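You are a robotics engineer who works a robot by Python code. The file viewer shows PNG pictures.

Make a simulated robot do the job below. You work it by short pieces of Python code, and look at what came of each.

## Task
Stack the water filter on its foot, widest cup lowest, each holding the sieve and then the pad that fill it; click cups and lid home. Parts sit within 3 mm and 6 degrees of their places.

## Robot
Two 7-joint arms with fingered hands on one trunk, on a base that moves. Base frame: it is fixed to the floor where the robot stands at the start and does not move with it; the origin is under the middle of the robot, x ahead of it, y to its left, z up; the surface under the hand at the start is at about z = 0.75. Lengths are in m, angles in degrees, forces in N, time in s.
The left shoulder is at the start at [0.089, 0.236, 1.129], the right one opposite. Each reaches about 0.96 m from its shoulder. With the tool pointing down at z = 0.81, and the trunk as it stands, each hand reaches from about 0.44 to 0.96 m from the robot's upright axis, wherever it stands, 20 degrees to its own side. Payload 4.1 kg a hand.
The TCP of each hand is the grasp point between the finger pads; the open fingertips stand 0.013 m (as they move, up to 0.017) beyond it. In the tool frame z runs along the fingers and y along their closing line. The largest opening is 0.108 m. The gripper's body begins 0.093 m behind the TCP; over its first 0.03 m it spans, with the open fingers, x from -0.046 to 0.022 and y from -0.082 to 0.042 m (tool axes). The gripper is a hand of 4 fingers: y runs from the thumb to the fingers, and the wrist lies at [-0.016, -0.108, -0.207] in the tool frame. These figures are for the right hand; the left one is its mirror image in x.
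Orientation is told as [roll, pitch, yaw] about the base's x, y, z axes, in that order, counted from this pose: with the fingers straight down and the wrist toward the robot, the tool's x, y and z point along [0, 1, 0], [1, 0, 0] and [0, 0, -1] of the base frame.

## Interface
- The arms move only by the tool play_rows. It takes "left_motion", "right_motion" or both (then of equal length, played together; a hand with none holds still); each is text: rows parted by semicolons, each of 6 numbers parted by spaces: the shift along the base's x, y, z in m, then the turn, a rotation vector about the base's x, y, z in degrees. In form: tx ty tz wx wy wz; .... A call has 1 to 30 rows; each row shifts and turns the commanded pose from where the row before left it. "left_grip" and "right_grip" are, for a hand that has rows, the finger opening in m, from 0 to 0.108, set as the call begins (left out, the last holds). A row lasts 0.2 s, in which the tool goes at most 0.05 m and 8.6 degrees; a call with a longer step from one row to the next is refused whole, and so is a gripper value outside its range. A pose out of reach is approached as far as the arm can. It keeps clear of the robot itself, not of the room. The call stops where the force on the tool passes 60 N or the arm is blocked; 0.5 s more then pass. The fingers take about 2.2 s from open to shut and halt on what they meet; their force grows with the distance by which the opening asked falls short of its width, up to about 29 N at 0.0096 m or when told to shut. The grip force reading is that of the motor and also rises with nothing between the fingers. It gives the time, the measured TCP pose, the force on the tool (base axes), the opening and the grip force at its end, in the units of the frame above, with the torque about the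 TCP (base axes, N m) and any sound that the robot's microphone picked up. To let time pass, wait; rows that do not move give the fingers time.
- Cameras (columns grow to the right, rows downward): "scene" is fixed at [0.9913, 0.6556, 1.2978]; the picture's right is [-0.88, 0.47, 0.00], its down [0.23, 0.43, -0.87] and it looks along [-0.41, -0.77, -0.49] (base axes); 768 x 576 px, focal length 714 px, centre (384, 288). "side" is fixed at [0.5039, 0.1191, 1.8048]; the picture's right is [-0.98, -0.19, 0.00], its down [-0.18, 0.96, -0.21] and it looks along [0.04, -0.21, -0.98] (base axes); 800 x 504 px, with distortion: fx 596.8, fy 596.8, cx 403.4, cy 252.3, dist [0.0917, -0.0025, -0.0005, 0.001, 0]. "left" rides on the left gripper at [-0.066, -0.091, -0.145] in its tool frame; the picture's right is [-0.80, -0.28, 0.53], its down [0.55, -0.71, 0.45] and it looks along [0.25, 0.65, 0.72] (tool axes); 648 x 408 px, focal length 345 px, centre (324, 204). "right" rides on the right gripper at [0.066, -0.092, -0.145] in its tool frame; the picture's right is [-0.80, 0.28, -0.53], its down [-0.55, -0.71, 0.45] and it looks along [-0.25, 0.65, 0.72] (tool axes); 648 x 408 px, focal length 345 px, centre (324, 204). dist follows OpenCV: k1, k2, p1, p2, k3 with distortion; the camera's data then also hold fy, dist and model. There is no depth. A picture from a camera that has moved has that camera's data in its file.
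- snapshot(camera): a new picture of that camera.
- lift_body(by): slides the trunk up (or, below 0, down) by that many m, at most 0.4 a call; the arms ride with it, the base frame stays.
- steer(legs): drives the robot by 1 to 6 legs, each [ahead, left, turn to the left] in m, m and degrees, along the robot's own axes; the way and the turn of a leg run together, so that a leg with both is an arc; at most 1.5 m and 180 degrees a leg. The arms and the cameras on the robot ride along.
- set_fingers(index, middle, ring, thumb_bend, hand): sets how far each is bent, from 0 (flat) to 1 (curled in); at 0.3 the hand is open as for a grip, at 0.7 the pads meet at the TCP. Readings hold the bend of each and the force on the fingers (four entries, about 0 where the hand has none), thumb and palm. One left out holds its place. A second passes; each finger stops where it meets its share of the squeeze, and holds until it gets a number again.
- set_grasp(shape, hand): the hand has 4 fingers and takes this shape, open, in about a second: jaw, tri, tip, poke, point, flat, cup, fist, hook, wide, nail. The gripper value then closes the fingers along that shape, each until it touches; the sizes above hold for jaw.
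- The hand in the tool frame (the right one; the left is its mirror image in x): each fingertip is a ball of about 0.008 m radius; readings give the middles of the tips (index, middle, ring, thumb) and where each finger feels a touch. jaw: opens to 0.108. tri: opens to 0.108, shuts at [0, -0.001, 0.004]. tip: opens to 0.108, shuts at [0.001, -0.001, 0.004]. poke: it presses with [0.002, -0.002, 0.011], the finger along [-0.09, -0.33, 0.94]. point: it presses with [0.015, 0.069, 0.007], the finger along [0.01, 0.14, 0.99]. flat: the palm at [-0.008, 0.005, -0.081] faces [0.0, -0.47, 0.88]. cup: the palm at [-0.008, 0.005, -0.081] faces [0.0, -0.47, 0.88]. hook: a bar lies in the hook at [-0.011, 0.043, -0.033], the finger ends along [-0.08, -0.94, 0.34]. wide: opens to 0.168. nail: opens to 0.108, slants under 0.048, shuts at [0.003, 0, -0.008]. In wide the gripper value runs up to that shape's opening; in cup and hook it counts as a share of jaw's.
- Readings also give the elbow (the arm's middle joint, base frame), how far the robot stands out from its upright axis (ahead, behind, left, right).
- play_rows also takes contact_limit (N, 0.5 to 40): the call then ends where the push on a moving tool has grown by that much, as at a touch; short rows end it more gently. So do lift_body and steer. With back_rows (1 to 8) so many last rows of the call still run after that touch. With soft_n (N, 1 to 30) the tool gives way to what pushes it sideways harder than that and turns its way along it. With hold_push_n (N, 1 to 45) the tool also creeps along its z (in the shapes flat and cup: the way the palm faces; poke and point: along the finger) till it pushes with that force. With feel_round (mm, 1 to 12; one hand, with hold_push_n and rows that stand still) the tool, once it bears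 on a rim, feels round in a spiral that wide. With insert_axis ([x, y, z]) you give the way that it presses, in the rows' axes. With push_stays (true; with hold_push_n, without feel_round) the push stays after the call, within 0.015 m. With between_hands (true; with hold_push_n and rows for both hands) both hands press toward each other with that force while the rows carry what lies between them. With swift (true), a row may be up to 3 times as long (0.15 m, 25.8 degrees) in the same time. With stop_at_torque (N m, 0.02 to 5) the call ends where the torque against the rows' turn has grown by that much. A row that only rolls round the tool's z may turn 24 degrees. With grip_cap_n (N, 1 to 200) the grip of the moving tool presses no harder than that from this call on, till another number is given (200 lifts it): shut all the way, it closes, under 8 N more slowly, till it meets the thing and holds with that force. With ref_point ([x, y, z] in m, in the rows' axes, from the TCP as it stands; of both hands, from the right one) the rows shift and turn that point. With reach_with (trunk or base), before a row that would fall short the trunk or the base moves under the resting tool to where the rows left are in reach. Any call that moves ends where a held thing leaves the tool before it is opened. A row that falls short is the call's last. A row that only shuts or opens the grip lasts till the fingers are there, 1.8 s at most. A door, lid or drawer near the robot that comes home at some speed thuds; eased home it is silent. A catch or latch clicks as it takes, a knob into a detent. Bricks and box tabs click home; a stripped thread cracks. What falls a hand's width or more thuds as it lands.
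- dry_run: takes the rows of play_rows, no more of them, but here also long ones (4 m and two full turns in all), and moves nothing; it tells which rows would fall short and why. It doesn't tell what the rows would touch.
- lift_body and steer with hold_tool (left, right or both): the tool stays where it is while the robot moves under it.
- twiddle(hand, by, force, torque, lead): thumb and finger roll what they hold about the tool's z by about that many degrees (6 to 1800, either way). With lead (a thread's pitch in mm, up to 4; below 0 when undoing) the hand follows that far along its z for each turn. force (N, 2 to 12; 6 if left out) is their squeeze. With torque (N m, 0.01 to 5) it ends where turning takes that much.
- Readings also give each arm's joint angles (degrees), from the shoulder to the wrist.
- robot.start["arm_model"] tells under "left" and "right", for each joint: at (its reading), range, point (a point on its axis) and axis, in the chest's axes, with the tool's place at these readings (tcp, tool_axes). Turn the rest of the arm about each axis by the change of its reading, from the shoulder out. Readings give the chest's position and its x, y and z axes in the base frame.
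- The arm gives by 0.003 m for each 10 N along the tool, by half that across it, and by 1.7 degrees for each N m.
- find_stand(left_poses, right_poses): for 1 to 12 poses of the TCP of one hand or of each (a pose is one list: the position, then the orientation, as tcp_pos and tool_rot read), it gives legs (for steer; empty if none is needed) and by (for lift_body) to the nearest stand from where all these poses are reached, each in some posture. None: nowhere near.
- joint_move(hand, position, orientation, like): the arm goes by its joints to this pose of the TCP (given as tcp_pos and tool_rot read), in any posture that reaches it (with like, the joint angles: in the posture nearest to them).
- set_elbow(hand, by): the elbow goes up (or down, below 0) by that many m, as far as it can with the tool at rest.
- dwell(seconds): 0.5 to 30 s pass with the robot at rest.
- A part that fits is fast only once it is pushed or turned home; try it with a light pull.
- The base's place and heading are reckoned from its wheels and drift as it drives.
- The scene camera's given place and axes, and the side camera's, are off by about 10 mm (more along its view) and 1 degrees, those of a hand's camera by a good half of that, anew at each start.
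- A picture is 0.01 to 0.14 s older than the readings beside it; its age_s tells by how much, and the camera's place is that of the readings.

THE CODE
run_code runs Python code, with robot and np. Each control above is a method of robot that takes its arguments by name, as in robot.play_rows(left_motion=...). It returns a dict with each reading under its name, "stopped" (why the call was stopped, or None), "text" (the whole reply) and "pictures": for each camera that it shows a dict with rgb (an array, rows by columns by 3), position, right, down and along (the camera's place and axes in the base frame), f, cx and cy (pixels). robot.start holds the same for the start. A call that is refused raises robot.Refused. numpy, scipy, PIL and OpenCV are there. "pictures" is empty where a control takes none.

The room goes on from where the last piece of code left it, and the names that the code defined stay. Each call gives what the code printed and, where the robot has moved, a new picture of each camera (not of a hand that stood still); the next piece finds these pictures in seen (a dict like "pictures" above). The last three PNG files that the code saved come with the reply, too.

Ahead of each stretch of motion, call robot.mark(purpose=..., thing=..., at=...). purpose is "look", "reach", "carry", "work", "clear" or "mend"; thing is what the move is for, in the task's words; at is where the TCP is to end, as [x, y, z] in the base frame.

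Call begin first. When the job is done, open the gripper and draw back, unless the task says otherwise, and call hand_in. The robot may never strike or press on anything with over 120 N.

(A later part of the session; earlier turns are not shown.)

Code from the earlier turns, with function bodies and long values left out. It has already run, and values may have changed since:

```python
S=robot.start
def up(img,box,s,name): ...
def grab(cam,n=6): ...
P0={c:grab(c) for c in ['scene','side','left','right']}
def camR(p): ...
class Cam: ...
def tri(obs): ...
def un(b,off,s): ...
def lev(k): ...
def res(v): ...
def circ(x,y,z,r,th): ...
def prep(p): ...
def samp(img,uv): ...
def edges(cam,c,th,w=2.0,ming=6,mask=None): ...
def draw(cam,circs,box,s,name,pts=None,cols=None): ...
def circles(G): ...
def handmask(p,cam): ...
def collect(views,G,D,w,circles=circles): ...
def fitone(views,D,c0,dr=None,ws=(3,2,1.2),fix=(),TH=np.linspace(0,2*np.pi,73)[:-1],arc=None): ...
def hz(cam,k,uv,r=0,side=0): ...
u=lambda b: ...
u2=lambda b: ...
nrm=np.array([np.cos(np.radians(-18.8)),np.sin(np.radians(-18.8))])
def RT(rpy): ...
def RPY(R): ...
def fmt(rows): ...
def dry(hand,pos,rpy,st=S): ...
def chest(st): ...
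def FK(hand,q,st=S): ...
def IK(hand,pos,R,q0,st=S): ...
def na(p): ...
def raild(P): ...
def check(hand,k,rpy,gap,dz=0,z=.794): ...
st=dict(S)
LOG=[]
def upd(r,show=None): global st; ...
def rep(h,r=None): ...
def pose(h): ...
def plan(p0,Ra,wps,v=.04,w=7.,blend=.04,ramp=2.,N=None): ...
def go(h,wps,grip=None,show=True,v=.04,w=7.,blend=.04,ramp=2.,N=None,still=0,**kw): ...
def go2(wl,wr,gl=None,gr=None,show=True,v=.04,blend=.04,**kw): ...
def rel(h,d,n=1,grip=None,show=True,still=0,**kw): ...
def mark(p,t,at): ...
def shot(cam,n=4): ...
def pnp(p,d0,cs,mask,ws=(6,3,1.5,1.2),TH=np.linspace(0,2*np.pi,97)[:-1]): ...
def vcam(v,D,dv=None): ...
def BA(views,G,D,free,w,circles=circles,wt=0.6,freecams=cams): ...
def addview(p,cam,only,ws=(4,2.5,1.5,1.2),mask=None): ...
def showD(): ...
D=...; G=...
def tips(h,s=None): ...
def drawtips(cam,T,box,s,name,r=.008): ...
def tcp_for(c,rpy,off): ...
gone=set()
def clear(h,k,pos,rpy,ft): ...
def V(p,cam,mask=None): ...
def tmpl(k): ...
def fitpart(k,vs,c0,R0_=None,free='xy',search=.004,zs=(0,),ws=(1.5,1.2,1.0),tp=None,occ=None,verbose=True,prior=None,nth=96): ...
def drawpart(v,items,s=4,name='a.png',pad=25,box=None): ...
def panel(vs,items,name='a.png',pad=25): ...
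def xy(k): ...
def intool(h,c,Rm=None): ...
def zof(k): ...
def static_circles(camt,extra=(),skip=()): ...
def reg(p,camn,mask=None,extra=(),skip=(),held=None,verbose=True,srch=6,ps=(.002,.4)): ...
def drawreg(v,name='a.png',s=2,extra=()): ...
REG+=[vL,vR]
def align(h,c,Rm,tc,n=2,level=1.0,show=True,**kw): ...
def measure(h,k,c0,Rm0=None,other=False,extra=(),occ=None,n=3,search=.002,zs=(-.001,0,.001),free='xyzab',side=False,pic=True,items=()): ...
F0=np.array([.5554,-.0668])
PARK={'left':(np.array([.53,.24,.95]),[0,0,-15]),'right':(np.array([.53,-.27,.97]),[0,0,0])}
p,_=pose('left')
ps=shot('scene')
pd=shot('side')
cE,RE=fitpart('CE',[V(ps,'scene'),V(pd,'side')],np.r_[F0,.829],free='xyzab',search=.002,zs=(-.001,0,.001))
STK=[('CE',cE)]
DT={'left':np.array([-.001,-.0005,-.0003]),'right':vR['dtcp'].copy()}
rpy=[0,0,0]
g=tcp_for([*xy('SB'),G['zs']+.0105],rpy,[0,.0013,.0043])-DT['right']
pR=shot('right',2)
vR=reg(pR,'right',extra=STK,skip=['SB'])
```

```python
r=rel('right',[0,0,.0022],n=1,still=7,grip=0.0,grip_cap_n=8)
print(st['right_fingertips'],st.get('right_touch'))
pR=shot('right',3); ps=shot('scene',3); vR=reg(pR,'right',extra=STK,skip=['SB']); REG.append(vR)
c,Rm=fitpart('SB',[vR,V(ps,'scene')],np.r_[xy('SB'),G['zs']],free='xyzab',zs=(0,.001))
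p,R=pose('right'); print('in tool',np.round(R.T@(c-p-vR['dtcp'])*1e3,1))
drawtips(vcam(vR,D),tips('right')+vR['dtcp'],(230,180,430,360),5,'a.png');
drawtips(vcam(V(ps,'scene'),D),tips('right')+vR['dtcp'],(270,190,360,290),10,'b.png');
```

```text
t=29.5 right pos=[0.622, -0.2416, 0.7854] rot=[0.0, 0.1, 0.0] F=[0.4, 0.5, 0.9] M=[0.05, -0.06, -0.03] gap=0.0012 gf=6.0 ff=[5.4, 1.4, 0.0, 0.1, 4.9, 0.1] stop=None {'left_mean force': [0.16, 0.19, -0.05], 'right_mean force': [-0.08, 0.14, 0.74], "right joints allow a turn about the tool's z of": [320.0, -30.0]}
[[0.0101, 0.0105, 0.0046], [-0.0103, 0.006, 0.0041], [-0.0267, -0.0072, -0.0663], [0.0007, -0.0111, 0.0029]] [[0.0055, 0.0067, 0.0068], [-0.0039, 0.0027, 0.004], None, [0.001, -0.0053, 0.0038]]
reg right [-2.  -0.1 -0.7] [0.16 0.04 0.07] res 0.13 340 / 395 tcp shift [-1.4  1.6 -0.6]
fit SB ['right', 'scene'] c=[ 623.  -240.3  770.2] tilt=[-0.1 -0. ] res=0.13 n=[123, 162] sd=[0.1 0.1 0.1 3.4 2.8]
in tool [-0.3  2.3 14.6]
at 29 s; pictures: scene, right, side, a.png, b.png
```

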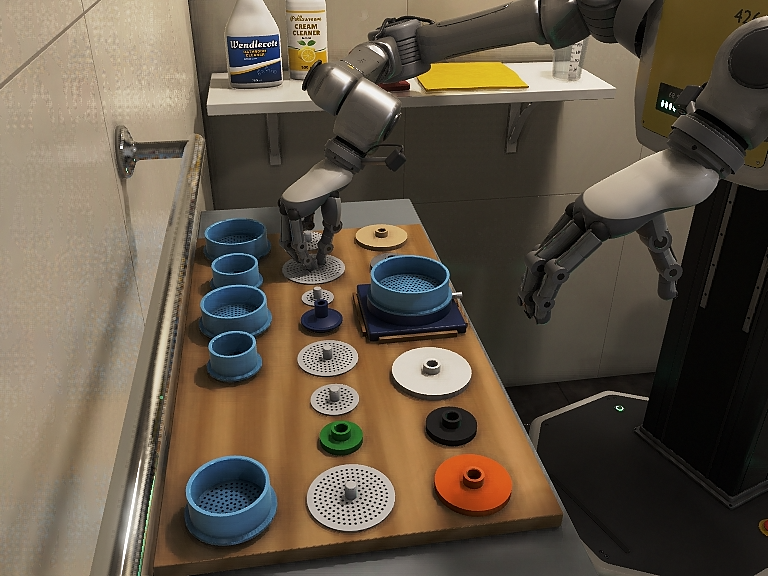

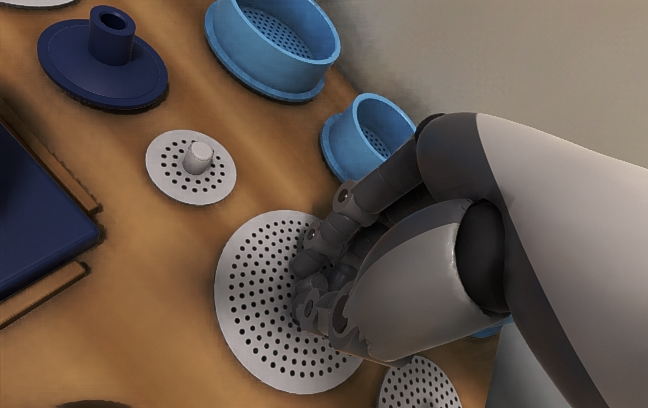

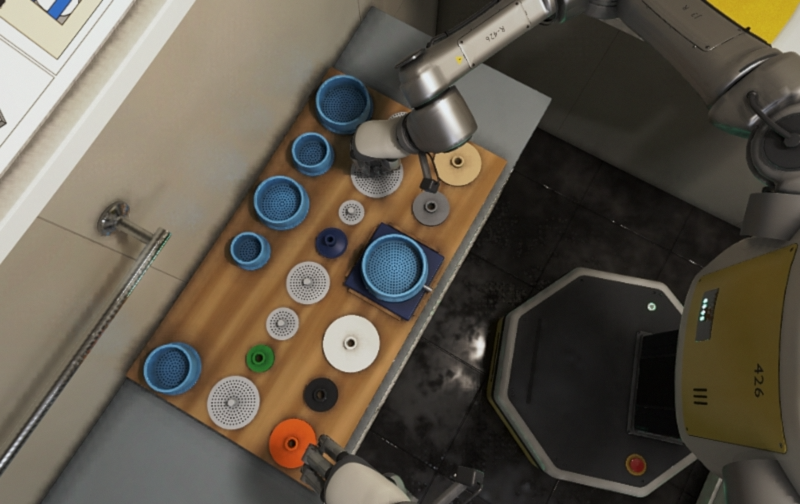

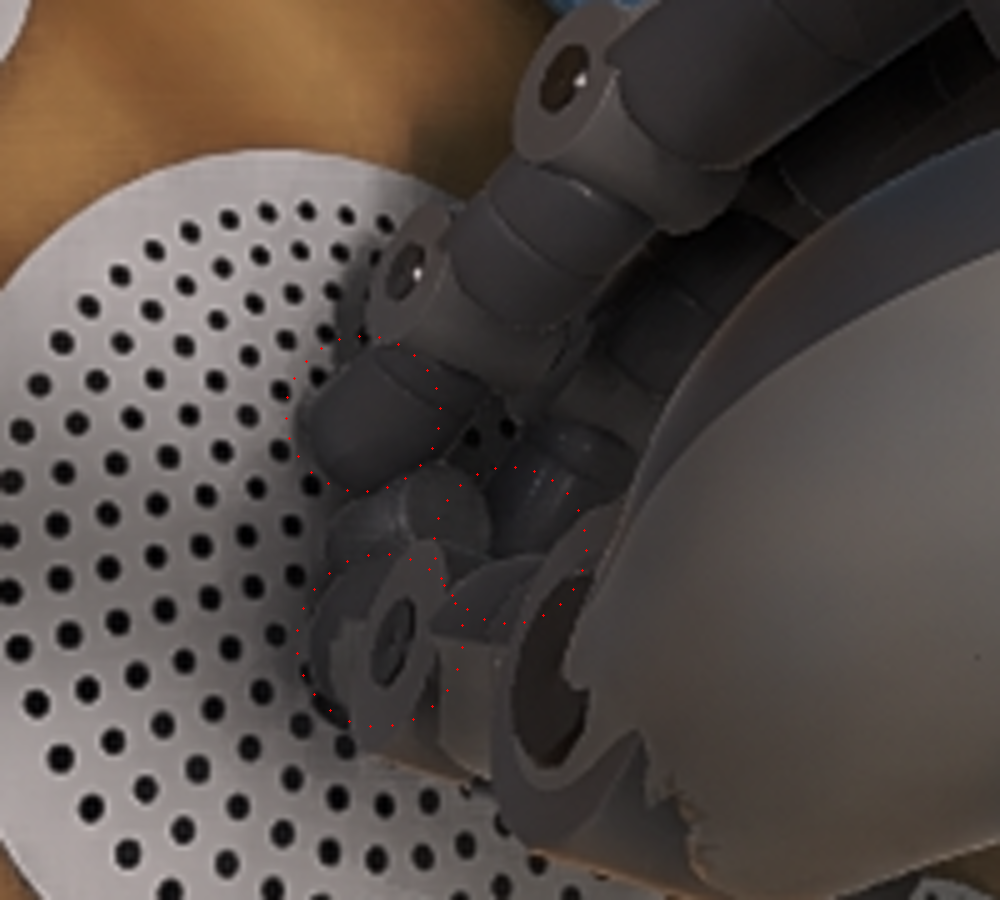

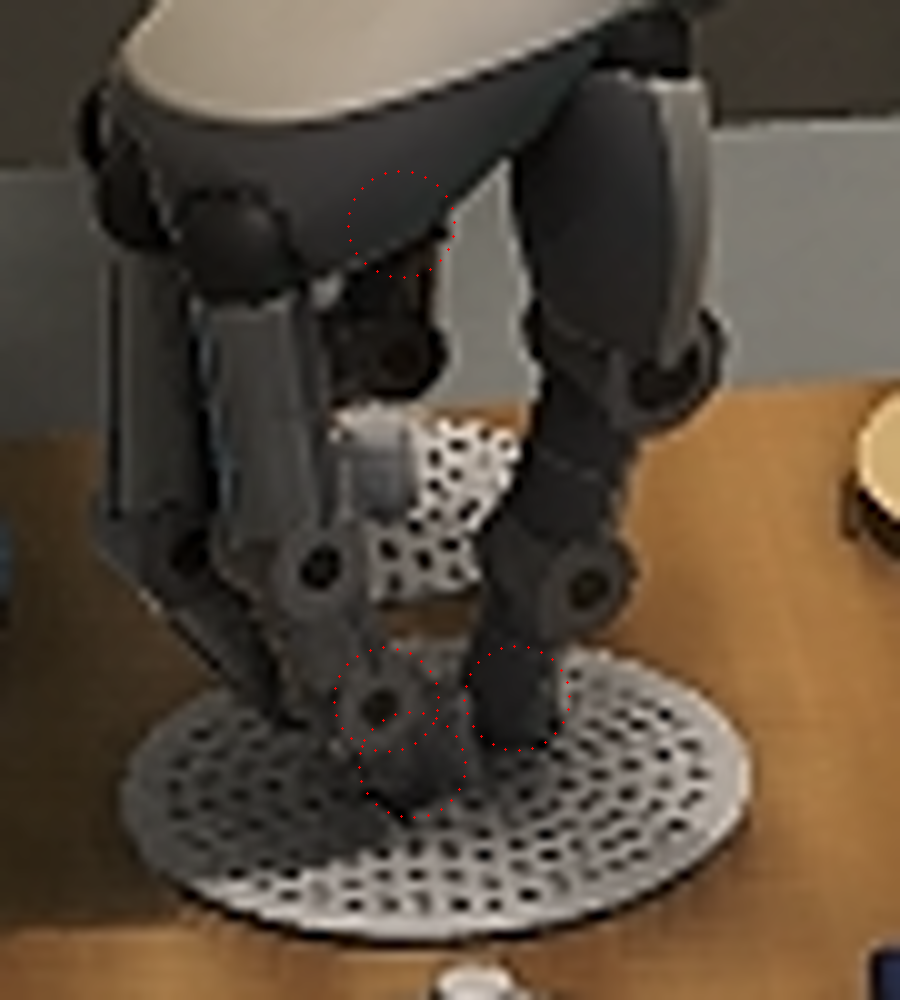

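```python
def shiftcam_tool(h,dt):
    p=P0[h]; R=RT(S[h+'_tool_rot']); D[h]=D[h].copy(); D[h][:3]+=camR(p)@(R@np.array(dt))
DZ=.0023
for k in ('zc','zs','zp','zl','zf'): G[k]+=DZ
for c_ in ('scene','side'): D[c_]=D[c_].copy(); D[c_][:3]+=camR(P0[c_])@np.array([0,0,DZ])
shiftcam_tool('right',[.0012,-.0009,-.0022]); shiftcam_tool('left',[0,-.0003,-.0019])
cE=cE+[0,0,DZ]; STK=[('CE',cE)]
vR=reg(pR,'right',extra=STK,skip=['SB']); DT['right']=vR['dtcp'].copy()
c,Rm=fitpart('SB',[vR,V(ps,'scene')],np.r_[xy('SB'),G['zs']],free='xyzab',zs=(0,.001))
p,R=pose('right'); off=R.T@(c-p-vR['dtcp']); print('in tool',np.round(off*1e3,1))
gone.add('SB')
rpy=[0,0,0]
tc=cE+[0,0,.008]
tgt=tcp_for(tc,rpy,off)-DT['right']
mark('carry','largest sieve',tgt-[0,0,.034])
r=go('right',[(np.r_[p[:2],tgt[2]+.015],None,.028),(tgt+[0,0,.015],rpy),(tgt,rpy,.015)],blend=.03)
print(st['right_fingertips'],st.get('right_touch'))
c,Rm,vs=measure('right','SB',tc,extra=STK,search=.003,zs=(-.002,-.001,0,.001),other=True,items=[('CE',cE,None)])
```

```text
reg right [-0.7 -0.2  0.1] [0.18 0.03 0.08] res 0.13 343 / 397 tcp shift [-0.5  0.4 -0.5]
fit SB ['right', 'scene'] c=[ 623.  -240.3  772.5] tilt=[-0.1  0. ] res=0.12 n=[123, 162] sd=[0.1 0.1 0.1 3.4 2.8]
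in tool [ 0.9  1.5 12.4]
t=32.9 right pos=[0.5544, -0.0665, 0.8531] rot=[-0.2, -0.2, 0.0] F=[0.6, -1.2, 0.3] M=[0.03, -0.03, 0.02] gap=0.0012 gf=5.8 ff=[5.5, 3.3, 0.0, 0.1, 5.3, 0.0] stop=None {"right joints allow a turn about the tool's z of": [290.0, -50.0]}
[[0.0089, 0.0094, 0.0052], [-0.01, 0.0056, 0.0042], [-0.0276, -0.0037, -0.0696], [0.0007, -0.0111, 0.0029]] [[0.0049, 0.0059, 0.0052], [-0.0041, 0.0031, 0.0046], None, [0.0012, -0.0053, 0.0041]]
reg right [-0.2 -1.3  0.9] [0.12 0.01 0.03] res 0.12 619 / 657 tcp shift [ 1.1  0.5 -0.3]
reg left [ 1.8 -0.1 -0.7] [0.06 0.   0.06] res 0.12 1045 / 1074 tcp shift [-1.5 -1.3 -0.5]
fit SB ['scene', 'right', 'left'] c=[555.6 -65.3 838.9] tilt=[ 0.5 -1. ] res=0.24 n=[150, 102, 26] sd=[0.1 0.1 0.1 3.6 3.2]
at 33 s; pictures: scene, right, side
```

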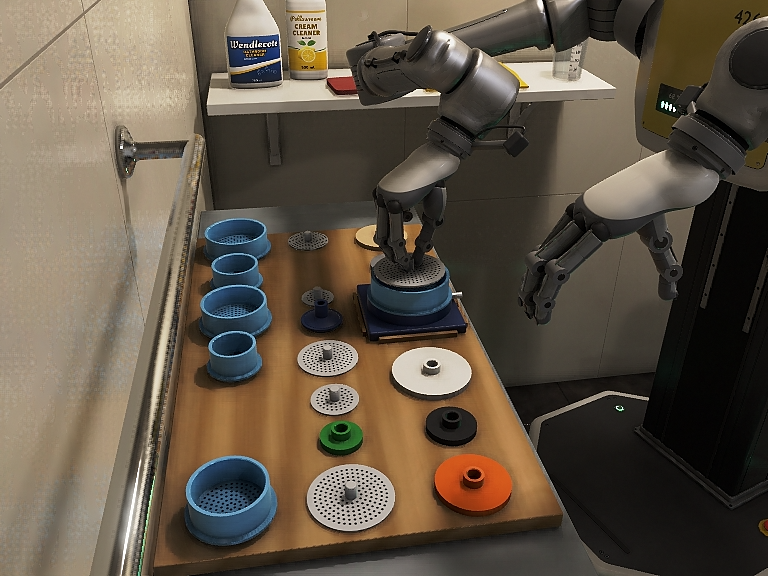

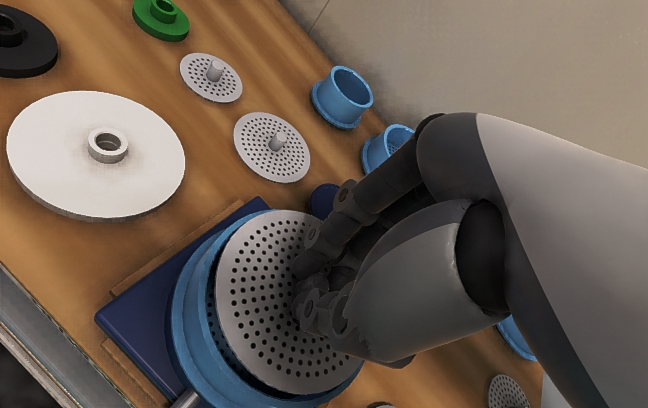

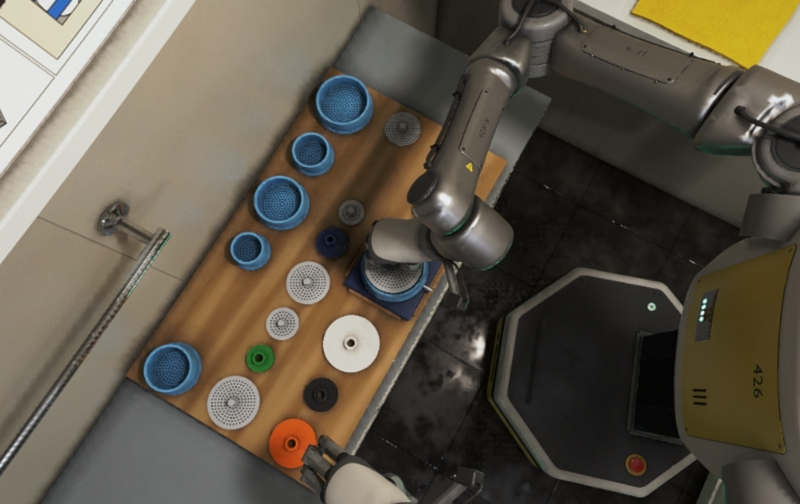

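```python
tc=cE+[0,0,.0025]
align('right',c,Rm,tc,n=2)
c,Rm,vs=measure('right','SB',tc,extra=STK,search=.002,items=[('CE',cE,None)])
print('err',np.round((c-cE)*1e3,1))
if np.linalg.norm((c-cE)[:2])<.0009:
    e=cE-c
    rows=[[e[0]*.8,e[1]*.8,-.002,0,0,0]]+[[0,0,-.005,0,0,0]]*4+[[0,0,-.002,0,0,0]]*5
    r=upd(robot.play_rows(right_motion=fmt(rows),contact_limit=2.5),'right')
    p,R=pose('right')
    c,Rm,vs=measure('right','SB',np.r_[cE[:2],p[2]-.0135],extra=STK,search=.001,zs=(-.002,-.001,0,.001,.002),occ=[(cE[0],cE[1],.049,.053,cE[2]-.03,cE[2])],items=[('CE',cE,None)])
    print('err',np.round((c-cE)*1e3,1))
```

```text
t=33.8 right pos=[0.5541, -0.0671, 0.8473] rot=[-1.3, -0.7, 0.1] F=[0.0, 0.3, 0.0] M=[-0.01, -0.02, -0.01] gap=0.0 gf=5.3 ff=[4.5, 2.4, 0.0, 0.1, 4.6, 0.0] stop=None {"right joints allow a turn about the tool's z of": [290.0, -50.0]}
reg right [-0.2  0.8  0.7] [-0.02 -0.11 -0.06] res 0.12 585 / 614 tcp shift [-0.  -0.7 -0.8]
fit SB ['scene', 'right'] c=[554.5 -64.4 832.4] tilt=[ 0.2 -1. ] res=0.22 n=[146, 117] sd=[0.1 0.1 0.1 4.  3.5]
err [-0.2  0.9  1. ]
at 34 s; pictures: scene, right, side, a.png
```

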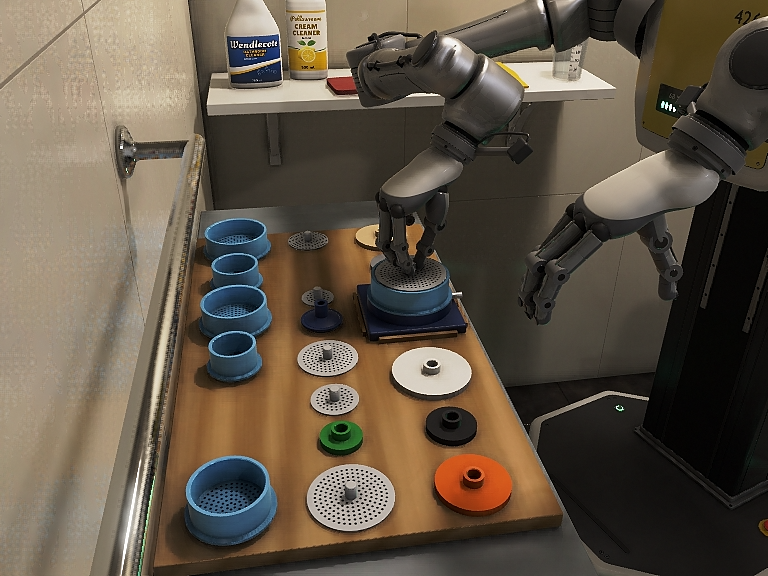

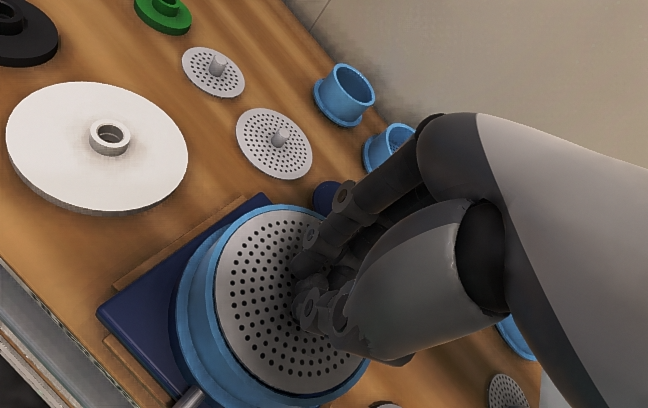

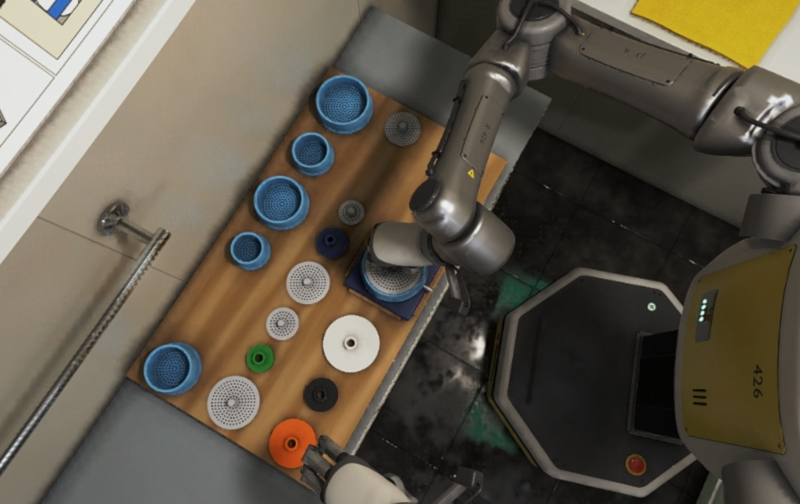

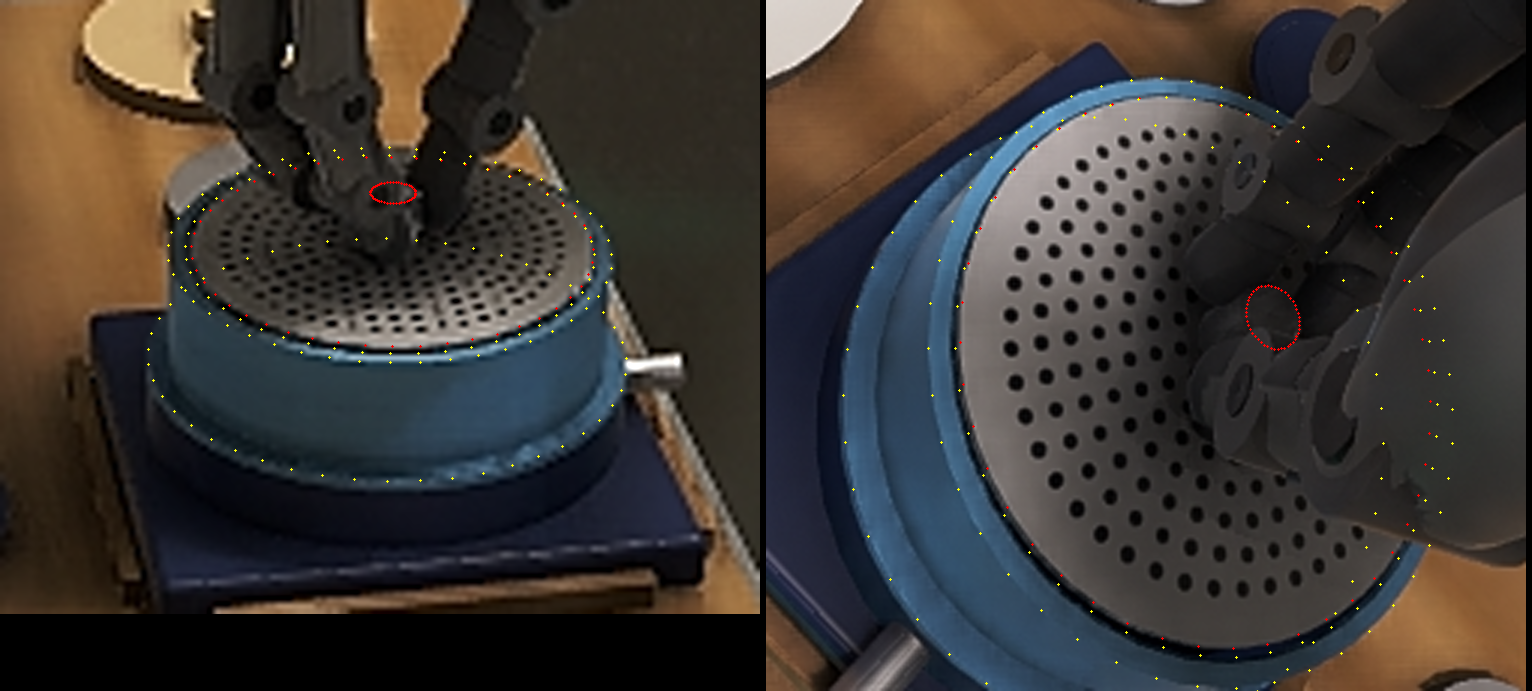

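```python
rows=[[.0002,-.0011,0,0,0,0],[0,0,-.002,0,0,0],[0,0,-.003,0,0,0]]
r=upd(robot.play_rows(right_motion=fmt(rows)),'right')
OCC=[(cE[0],cE[1],.049,.053,cE[2]-.03,cE[2])]
c,Rm,vs=measure('right','SB',cE+[0,0,-.004],extra=STK,search=.001,zs=(-.002,-.001,0,.001,.002),occ=OCC,items=[('CE',cE,None)])
print('err',np.round((c-cE)*1e3,1))
```

```text
t=34.9 right pos=[0.5535, -0.0673, 0.8421] rot=[-1.3, -0.7, 0.0] F=[-0.1, 0.6, 0.3] M=[0.0, 0.03, 0.01] gap=0.0023 gf=6.1 ff=[4.5, 2.1, 0.0, 0.0, 4.5, 0.0] stop=None {"right joints allow a turn about the tool's z of": [290.0, -50.0]}
reg right [0.2 0.4 1.3] [-0.02 -0.17 -0.16] res 0.12 560 / 598 tcp shift [ 0.8 -1.1 -0.8]
fit SB ['scene', 'right'] c=[554.3 -66.  828.7] tilt=[1.  1.3] res=0.24 n=[96, 93] sd=[0.1 0.1 0.1 5.6 4. ]
err [-0.4 -0.6 -2.6]
at 35 s; pictures: scene, right, side, a.png
```

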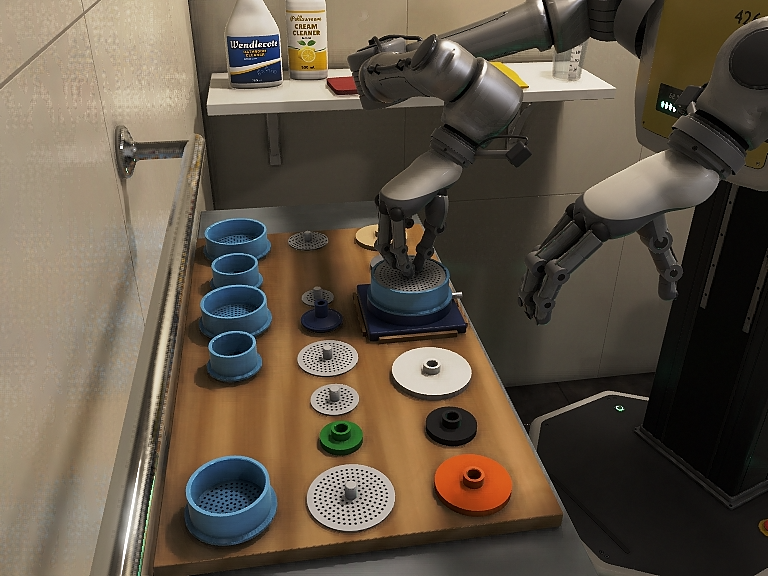

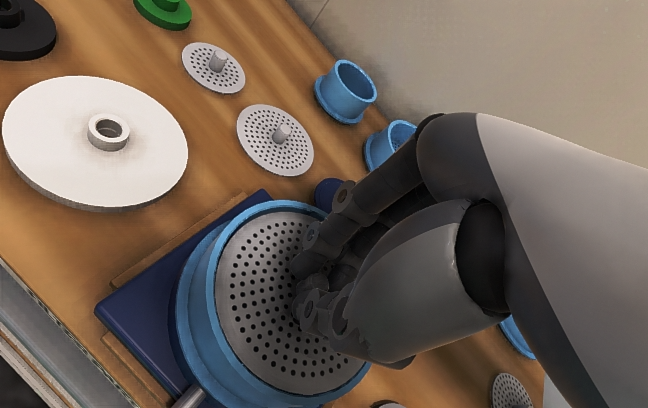

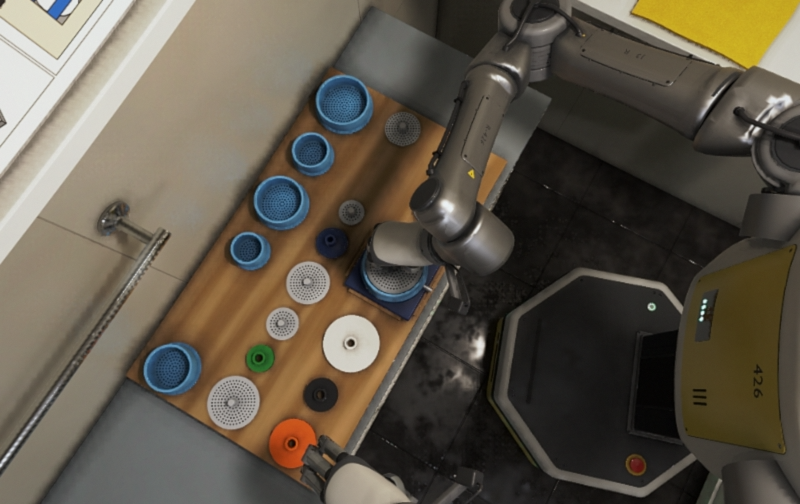

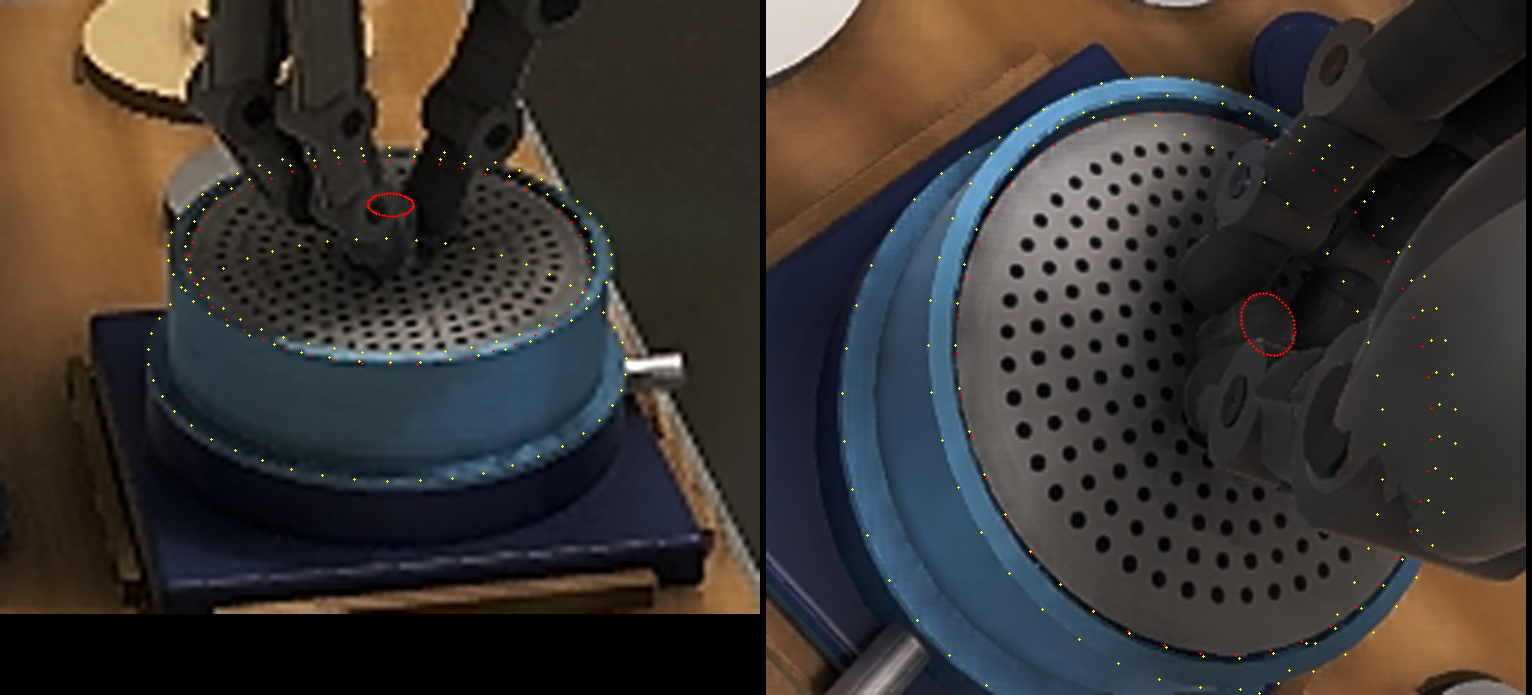

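```python
rows=[[.0003,.0005,-.003,0,0,0]]+[[0,0,-.005,0,0,0]]*3+[[0,0,-.003,0,0,0]]+[[0,0,-.0015,0,0,0]]*3
r=upd(robot.play_rows(right_motion=fmt(rows),contact_limit=2.5),'right')
print(st['right_fingertips'],st.get('right_touch'))
c,Rm,vs=measure('right','SB',cE+[0,0,-.0265],extra=STK,search=.001,zs=(-.002,-.001,0,.001,.002),occ=OCC,items=[('CE',cE,None)])
print('err',np.round((c-cE)*1e3,1))
```

```text
t=37.1 right pos=[0.5538, -0.0667, 0.8191] rot=[-1.2, -0.7, 0.1] F=[-0.5, 0.2, -0.6] M=[0.0, -0.01, 0.02] gap=0.0015 gf=5.9 ff=[5.1, 2.3, 0.0, 0.0, 4.6, 0.0] stop=stopped in row 8 (right hand): the force on the tool changed by as much as was asked; the commanded pose now lies on the row's line, as far along as the tool got {"right joints allow a turn about the tool's z of": [290.0, -50.0], 'stopped in row 8 (right hand)': "the force on the tool changed by as much as was asked; the commanded pose now lies on the row's line, as far along as the tool got"}
[[0.0096, 0.009, 0.0043], [-0.009, 0.006, 0.0045], [-0.0276, -0.0037, -0.0696], [0.0007, -0.0111, 0.0029]] [[0.0059, 0.0065, 0.005], [-0.0038, 0.0027, 0.0029], None, [0.0, -0.0049, 0.0041]]
reg right [ 0.1 -1.3 -0.4] [ 0.13 -0.07  0.04] res 0.12 491 / 511 tcp shift [0.3 0.4 0.9]
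fit SB ['scene', 'right'] c=[554.7 -65.1 805.6] tilt=[-0.4 -0.5] res=0.22 n=[69, 90] sd=[0.1 0.1 0.2 5.8 4.1]
err [  0.1   0.3 -25.7]
at 37 s; pictures: scene, right, side, a.png
```

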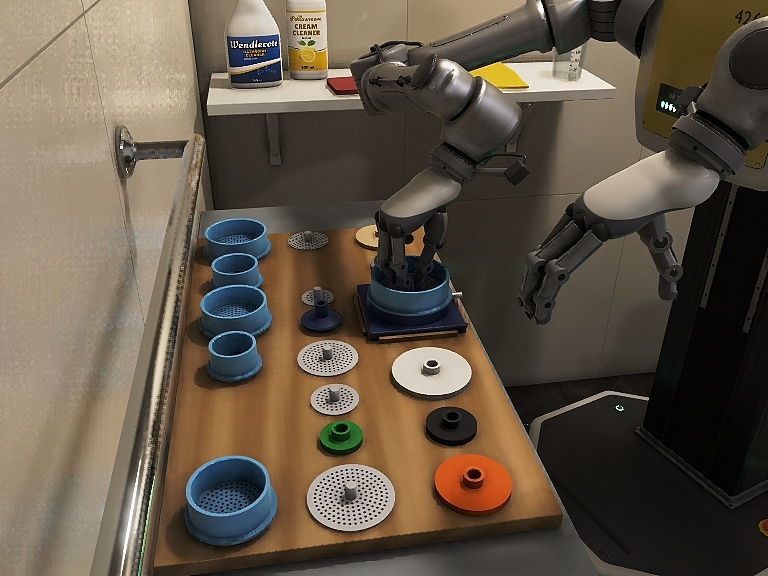

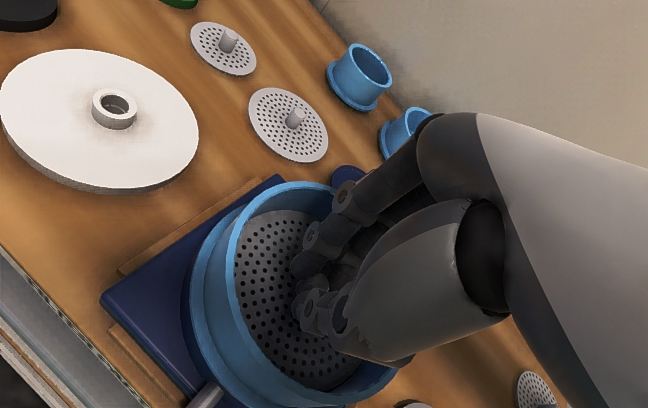

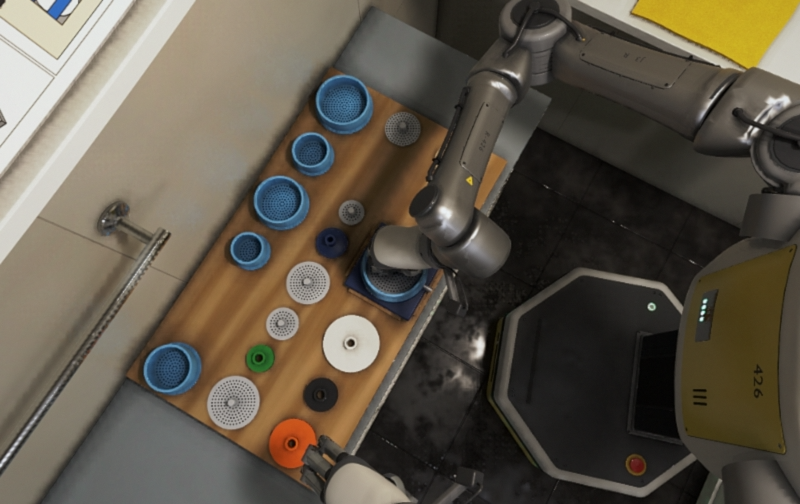

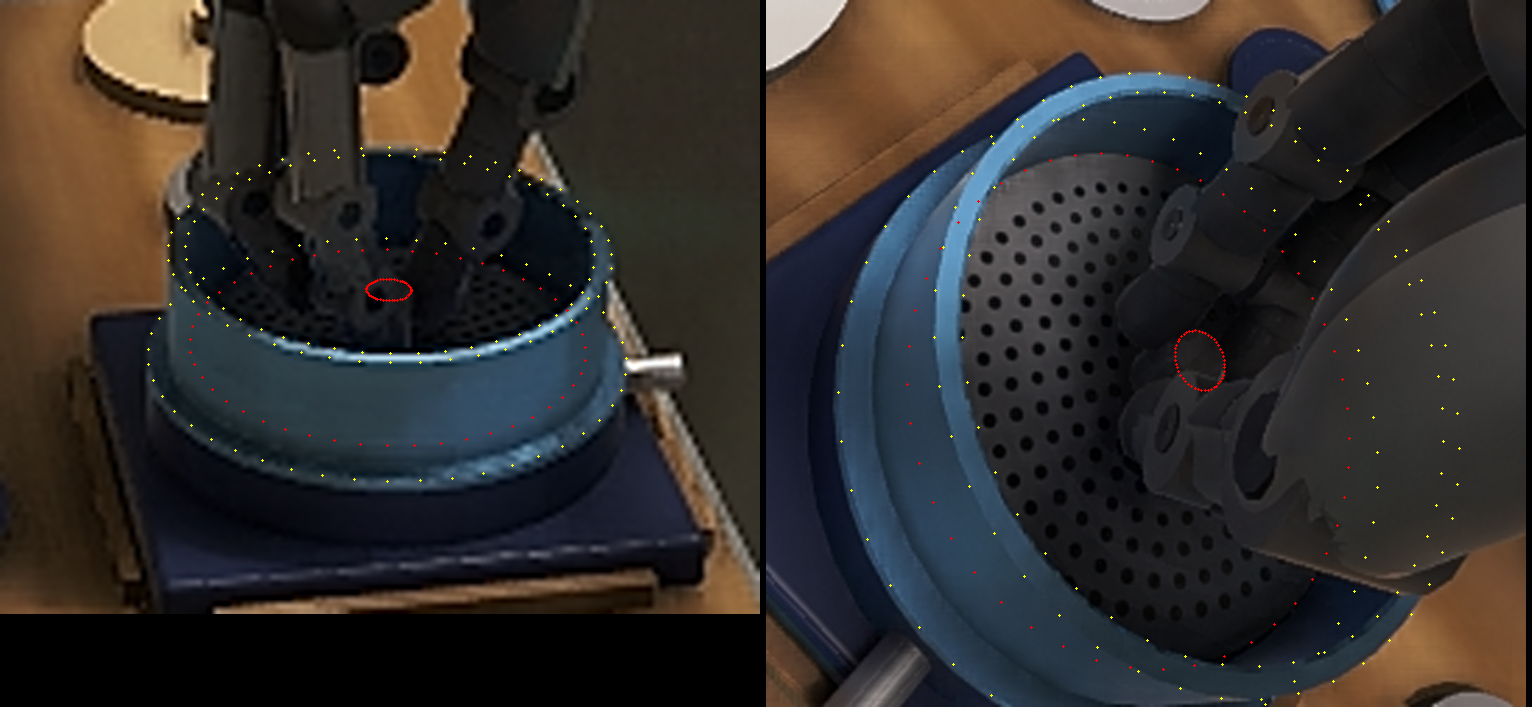

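```python
mark('clear','largest sieve',pose('right')[0]+[0,0,.06])
r=rel('right',[0,0,0],n=1,grip=.018)
upd(robot.set_grasp(shape='tri',hand='left'))
p,_=pose('right')
r=go('right',[(p+[0,0,.05],None,.025)],ramp=1.5)
rpyA=[0,0,-77]
gA=tcp_for([*xy('CA'),G['zc']-.0105],rpyA,[-.003,0,0])
hovA=gA+np.r_[-nrm*.025,.05]
hovW=np.r_[xy('white'),G['zp']+.045]
mark('reach','white pad',hovW)
r=go2([(hovW,[0,0,-15])],[(hovA,rpyA)],gl=.036,gr=.108)
print(st['left_fingertips'],st['right_fingertips'])
pL=shot('left'); ps=shot('scene'); pd=shot('side'); pR=shot('right')
vL=reg(pL,'left',extra=STK,skip=['white']); vR=reg(pR,'right',extra=STK); DT['left']=vL['dtcp'].copy()
cE,_=fitpart('CE',[V(pd,'side'),vL],cE,search=.002); STK=[('CE',cE)]; OCC=[(cE[0],cE[1],.049,.053,cE[2]-.03,cE[2])]
cS,RS=fitpart('SB',[V(pd,'side'),vL,V(ps,'scene')],cE+[0,0,-.0268],free='xyzab',search=.001,zs=(-.001,0,.001),occ=OCC)
cw,_=fitpart('white',[vL,V(ps,'scene')],np.r_[xy('white'),G['zp']],search=.004)
ca,_=fitpart('CA',[vR,V(ps,'scene')],np.r_[xy('CA'),G['zc']],search=.004)
panel([V(pd,'side'),vL],[('SB',cS,RS),('CE',cE,None)])
drawtips(vcam(vL,D),tips('left')+vL['dtcp'],(220,160,420,360),5,'b.png');
```

```text
t=38.6 right pos=[0.5537, -0.0666, 0.8194] rot=[-1.2, -0.7, 0.1] F=[-0.6, -0.7, 0.9] M=[-0.02, 0.03, 0.02] gap=0.0173 gf=0.0 ff=[0.0, 0.1, 0.0, 0.0, 0.8, 0.0] stop=None {'left_mean force': [0.1, -0.07, 0.14], 'right_mean force': [-0.03, 0.08, 0.45], "right joints allow a turn about the tool's z of": [290.0, -50.0]}
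t=40.7 right pos=[0.5541, -0.0671, 0.8705] rot=[-1.3, -0.8, 0.0] F=[-0.1, -1.3, -0.1] M=[-0.03, 0.03, -0.03] gap=0.0197 gf=0.0 ff=[0.0, 0.0, 0.1, 0.0, 0.1, 0.0] stop=None {"right joints allow a turn about the tool's z of": [290.0, -50.0]}
t=44.7 left pos=[0.6035, 0.0704, 0.8233] rot=[0.0, 0.0, -15.2] F=[-0.2, -0.5, 0.5] M=[-0.01, 0.01, 0.03] gap=0.0361 gf=0.0 ff=[0.1, 0.0, 0.0, 0.0, 0.1, 0.0] stop=None {"left joints allow a turn about the tool's z of": [240.0, -100.0], "right joints allow a turn about the tool's z of": [260.0, -90.0]}
t=44.7 right pos=[0.6856, -0.3428, 0.8439] rot=[0.3, 0.0, -77.0] F=[0.1, 0.7, -0.3] M=[0.02, -0.02, -0.01] gap=0.1056 gf=0.1 ff=[0.1, 0.0, 0.1, 0.0, 0.0, 0.1] stop=None {"left joints allow a turn about the tool's z of": [240.0, -100.0], "right joints allow a turn about the tool's z of": [260.0, -90.0]}
[[-0.0087, 0.0261, 0.0036], [0.0101, 0.0251, 0.0036], [0.0273, -0.008, -0.0603], [0.0019, -0.0262, 0.0027]] [[0.0086, 0.0573, 0.005], [-0.0081, 0.0617, 0.0035], [-0.0271, -0.0082, -0.0596], [-0.0072, -0.0612, 0.0018]]
reg left [-0.1  0.4  0.3] [0.03 0.08 0.09] res 0.15 478 / 539 tcp shift [ 0.1  0.5 -0.3]
reg right [ 0.8 -1.   2.4] [-0.15 -0.21 -0.02] res 0.22 211 / 242 tcp shift [-0.3 -3.2 -0.4]
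fit CE ['side', 'left'] c=[554.8 -65.4 831.3] tilt=[0. 0.] res=0.13 n=[245, 91] sd=[0.1 0. ]
fit SB ['side', 'left', 'scene'] c=[555.5 -65.5 804.7] tilt=[-0.2  0.4] res=0.22 n=[117, 90, 85] sd=[0.1 0.1 0.2 3.1 2.8]
fit white ['left', 'scene'] c=[602.9  72.6 777.7] tilt=[0. 0.] res=0.22 n=[246, 278] sd=[0. 0.]
fit CA ['right', 'scene'] c=[ 707.  -351.5  807.1] tilt=[0. 0.] res=0.22 n=[199, 227] sd=[0.  0.1]
at 45 s; pictures: scene, right, left, side, a.png, b.png
```

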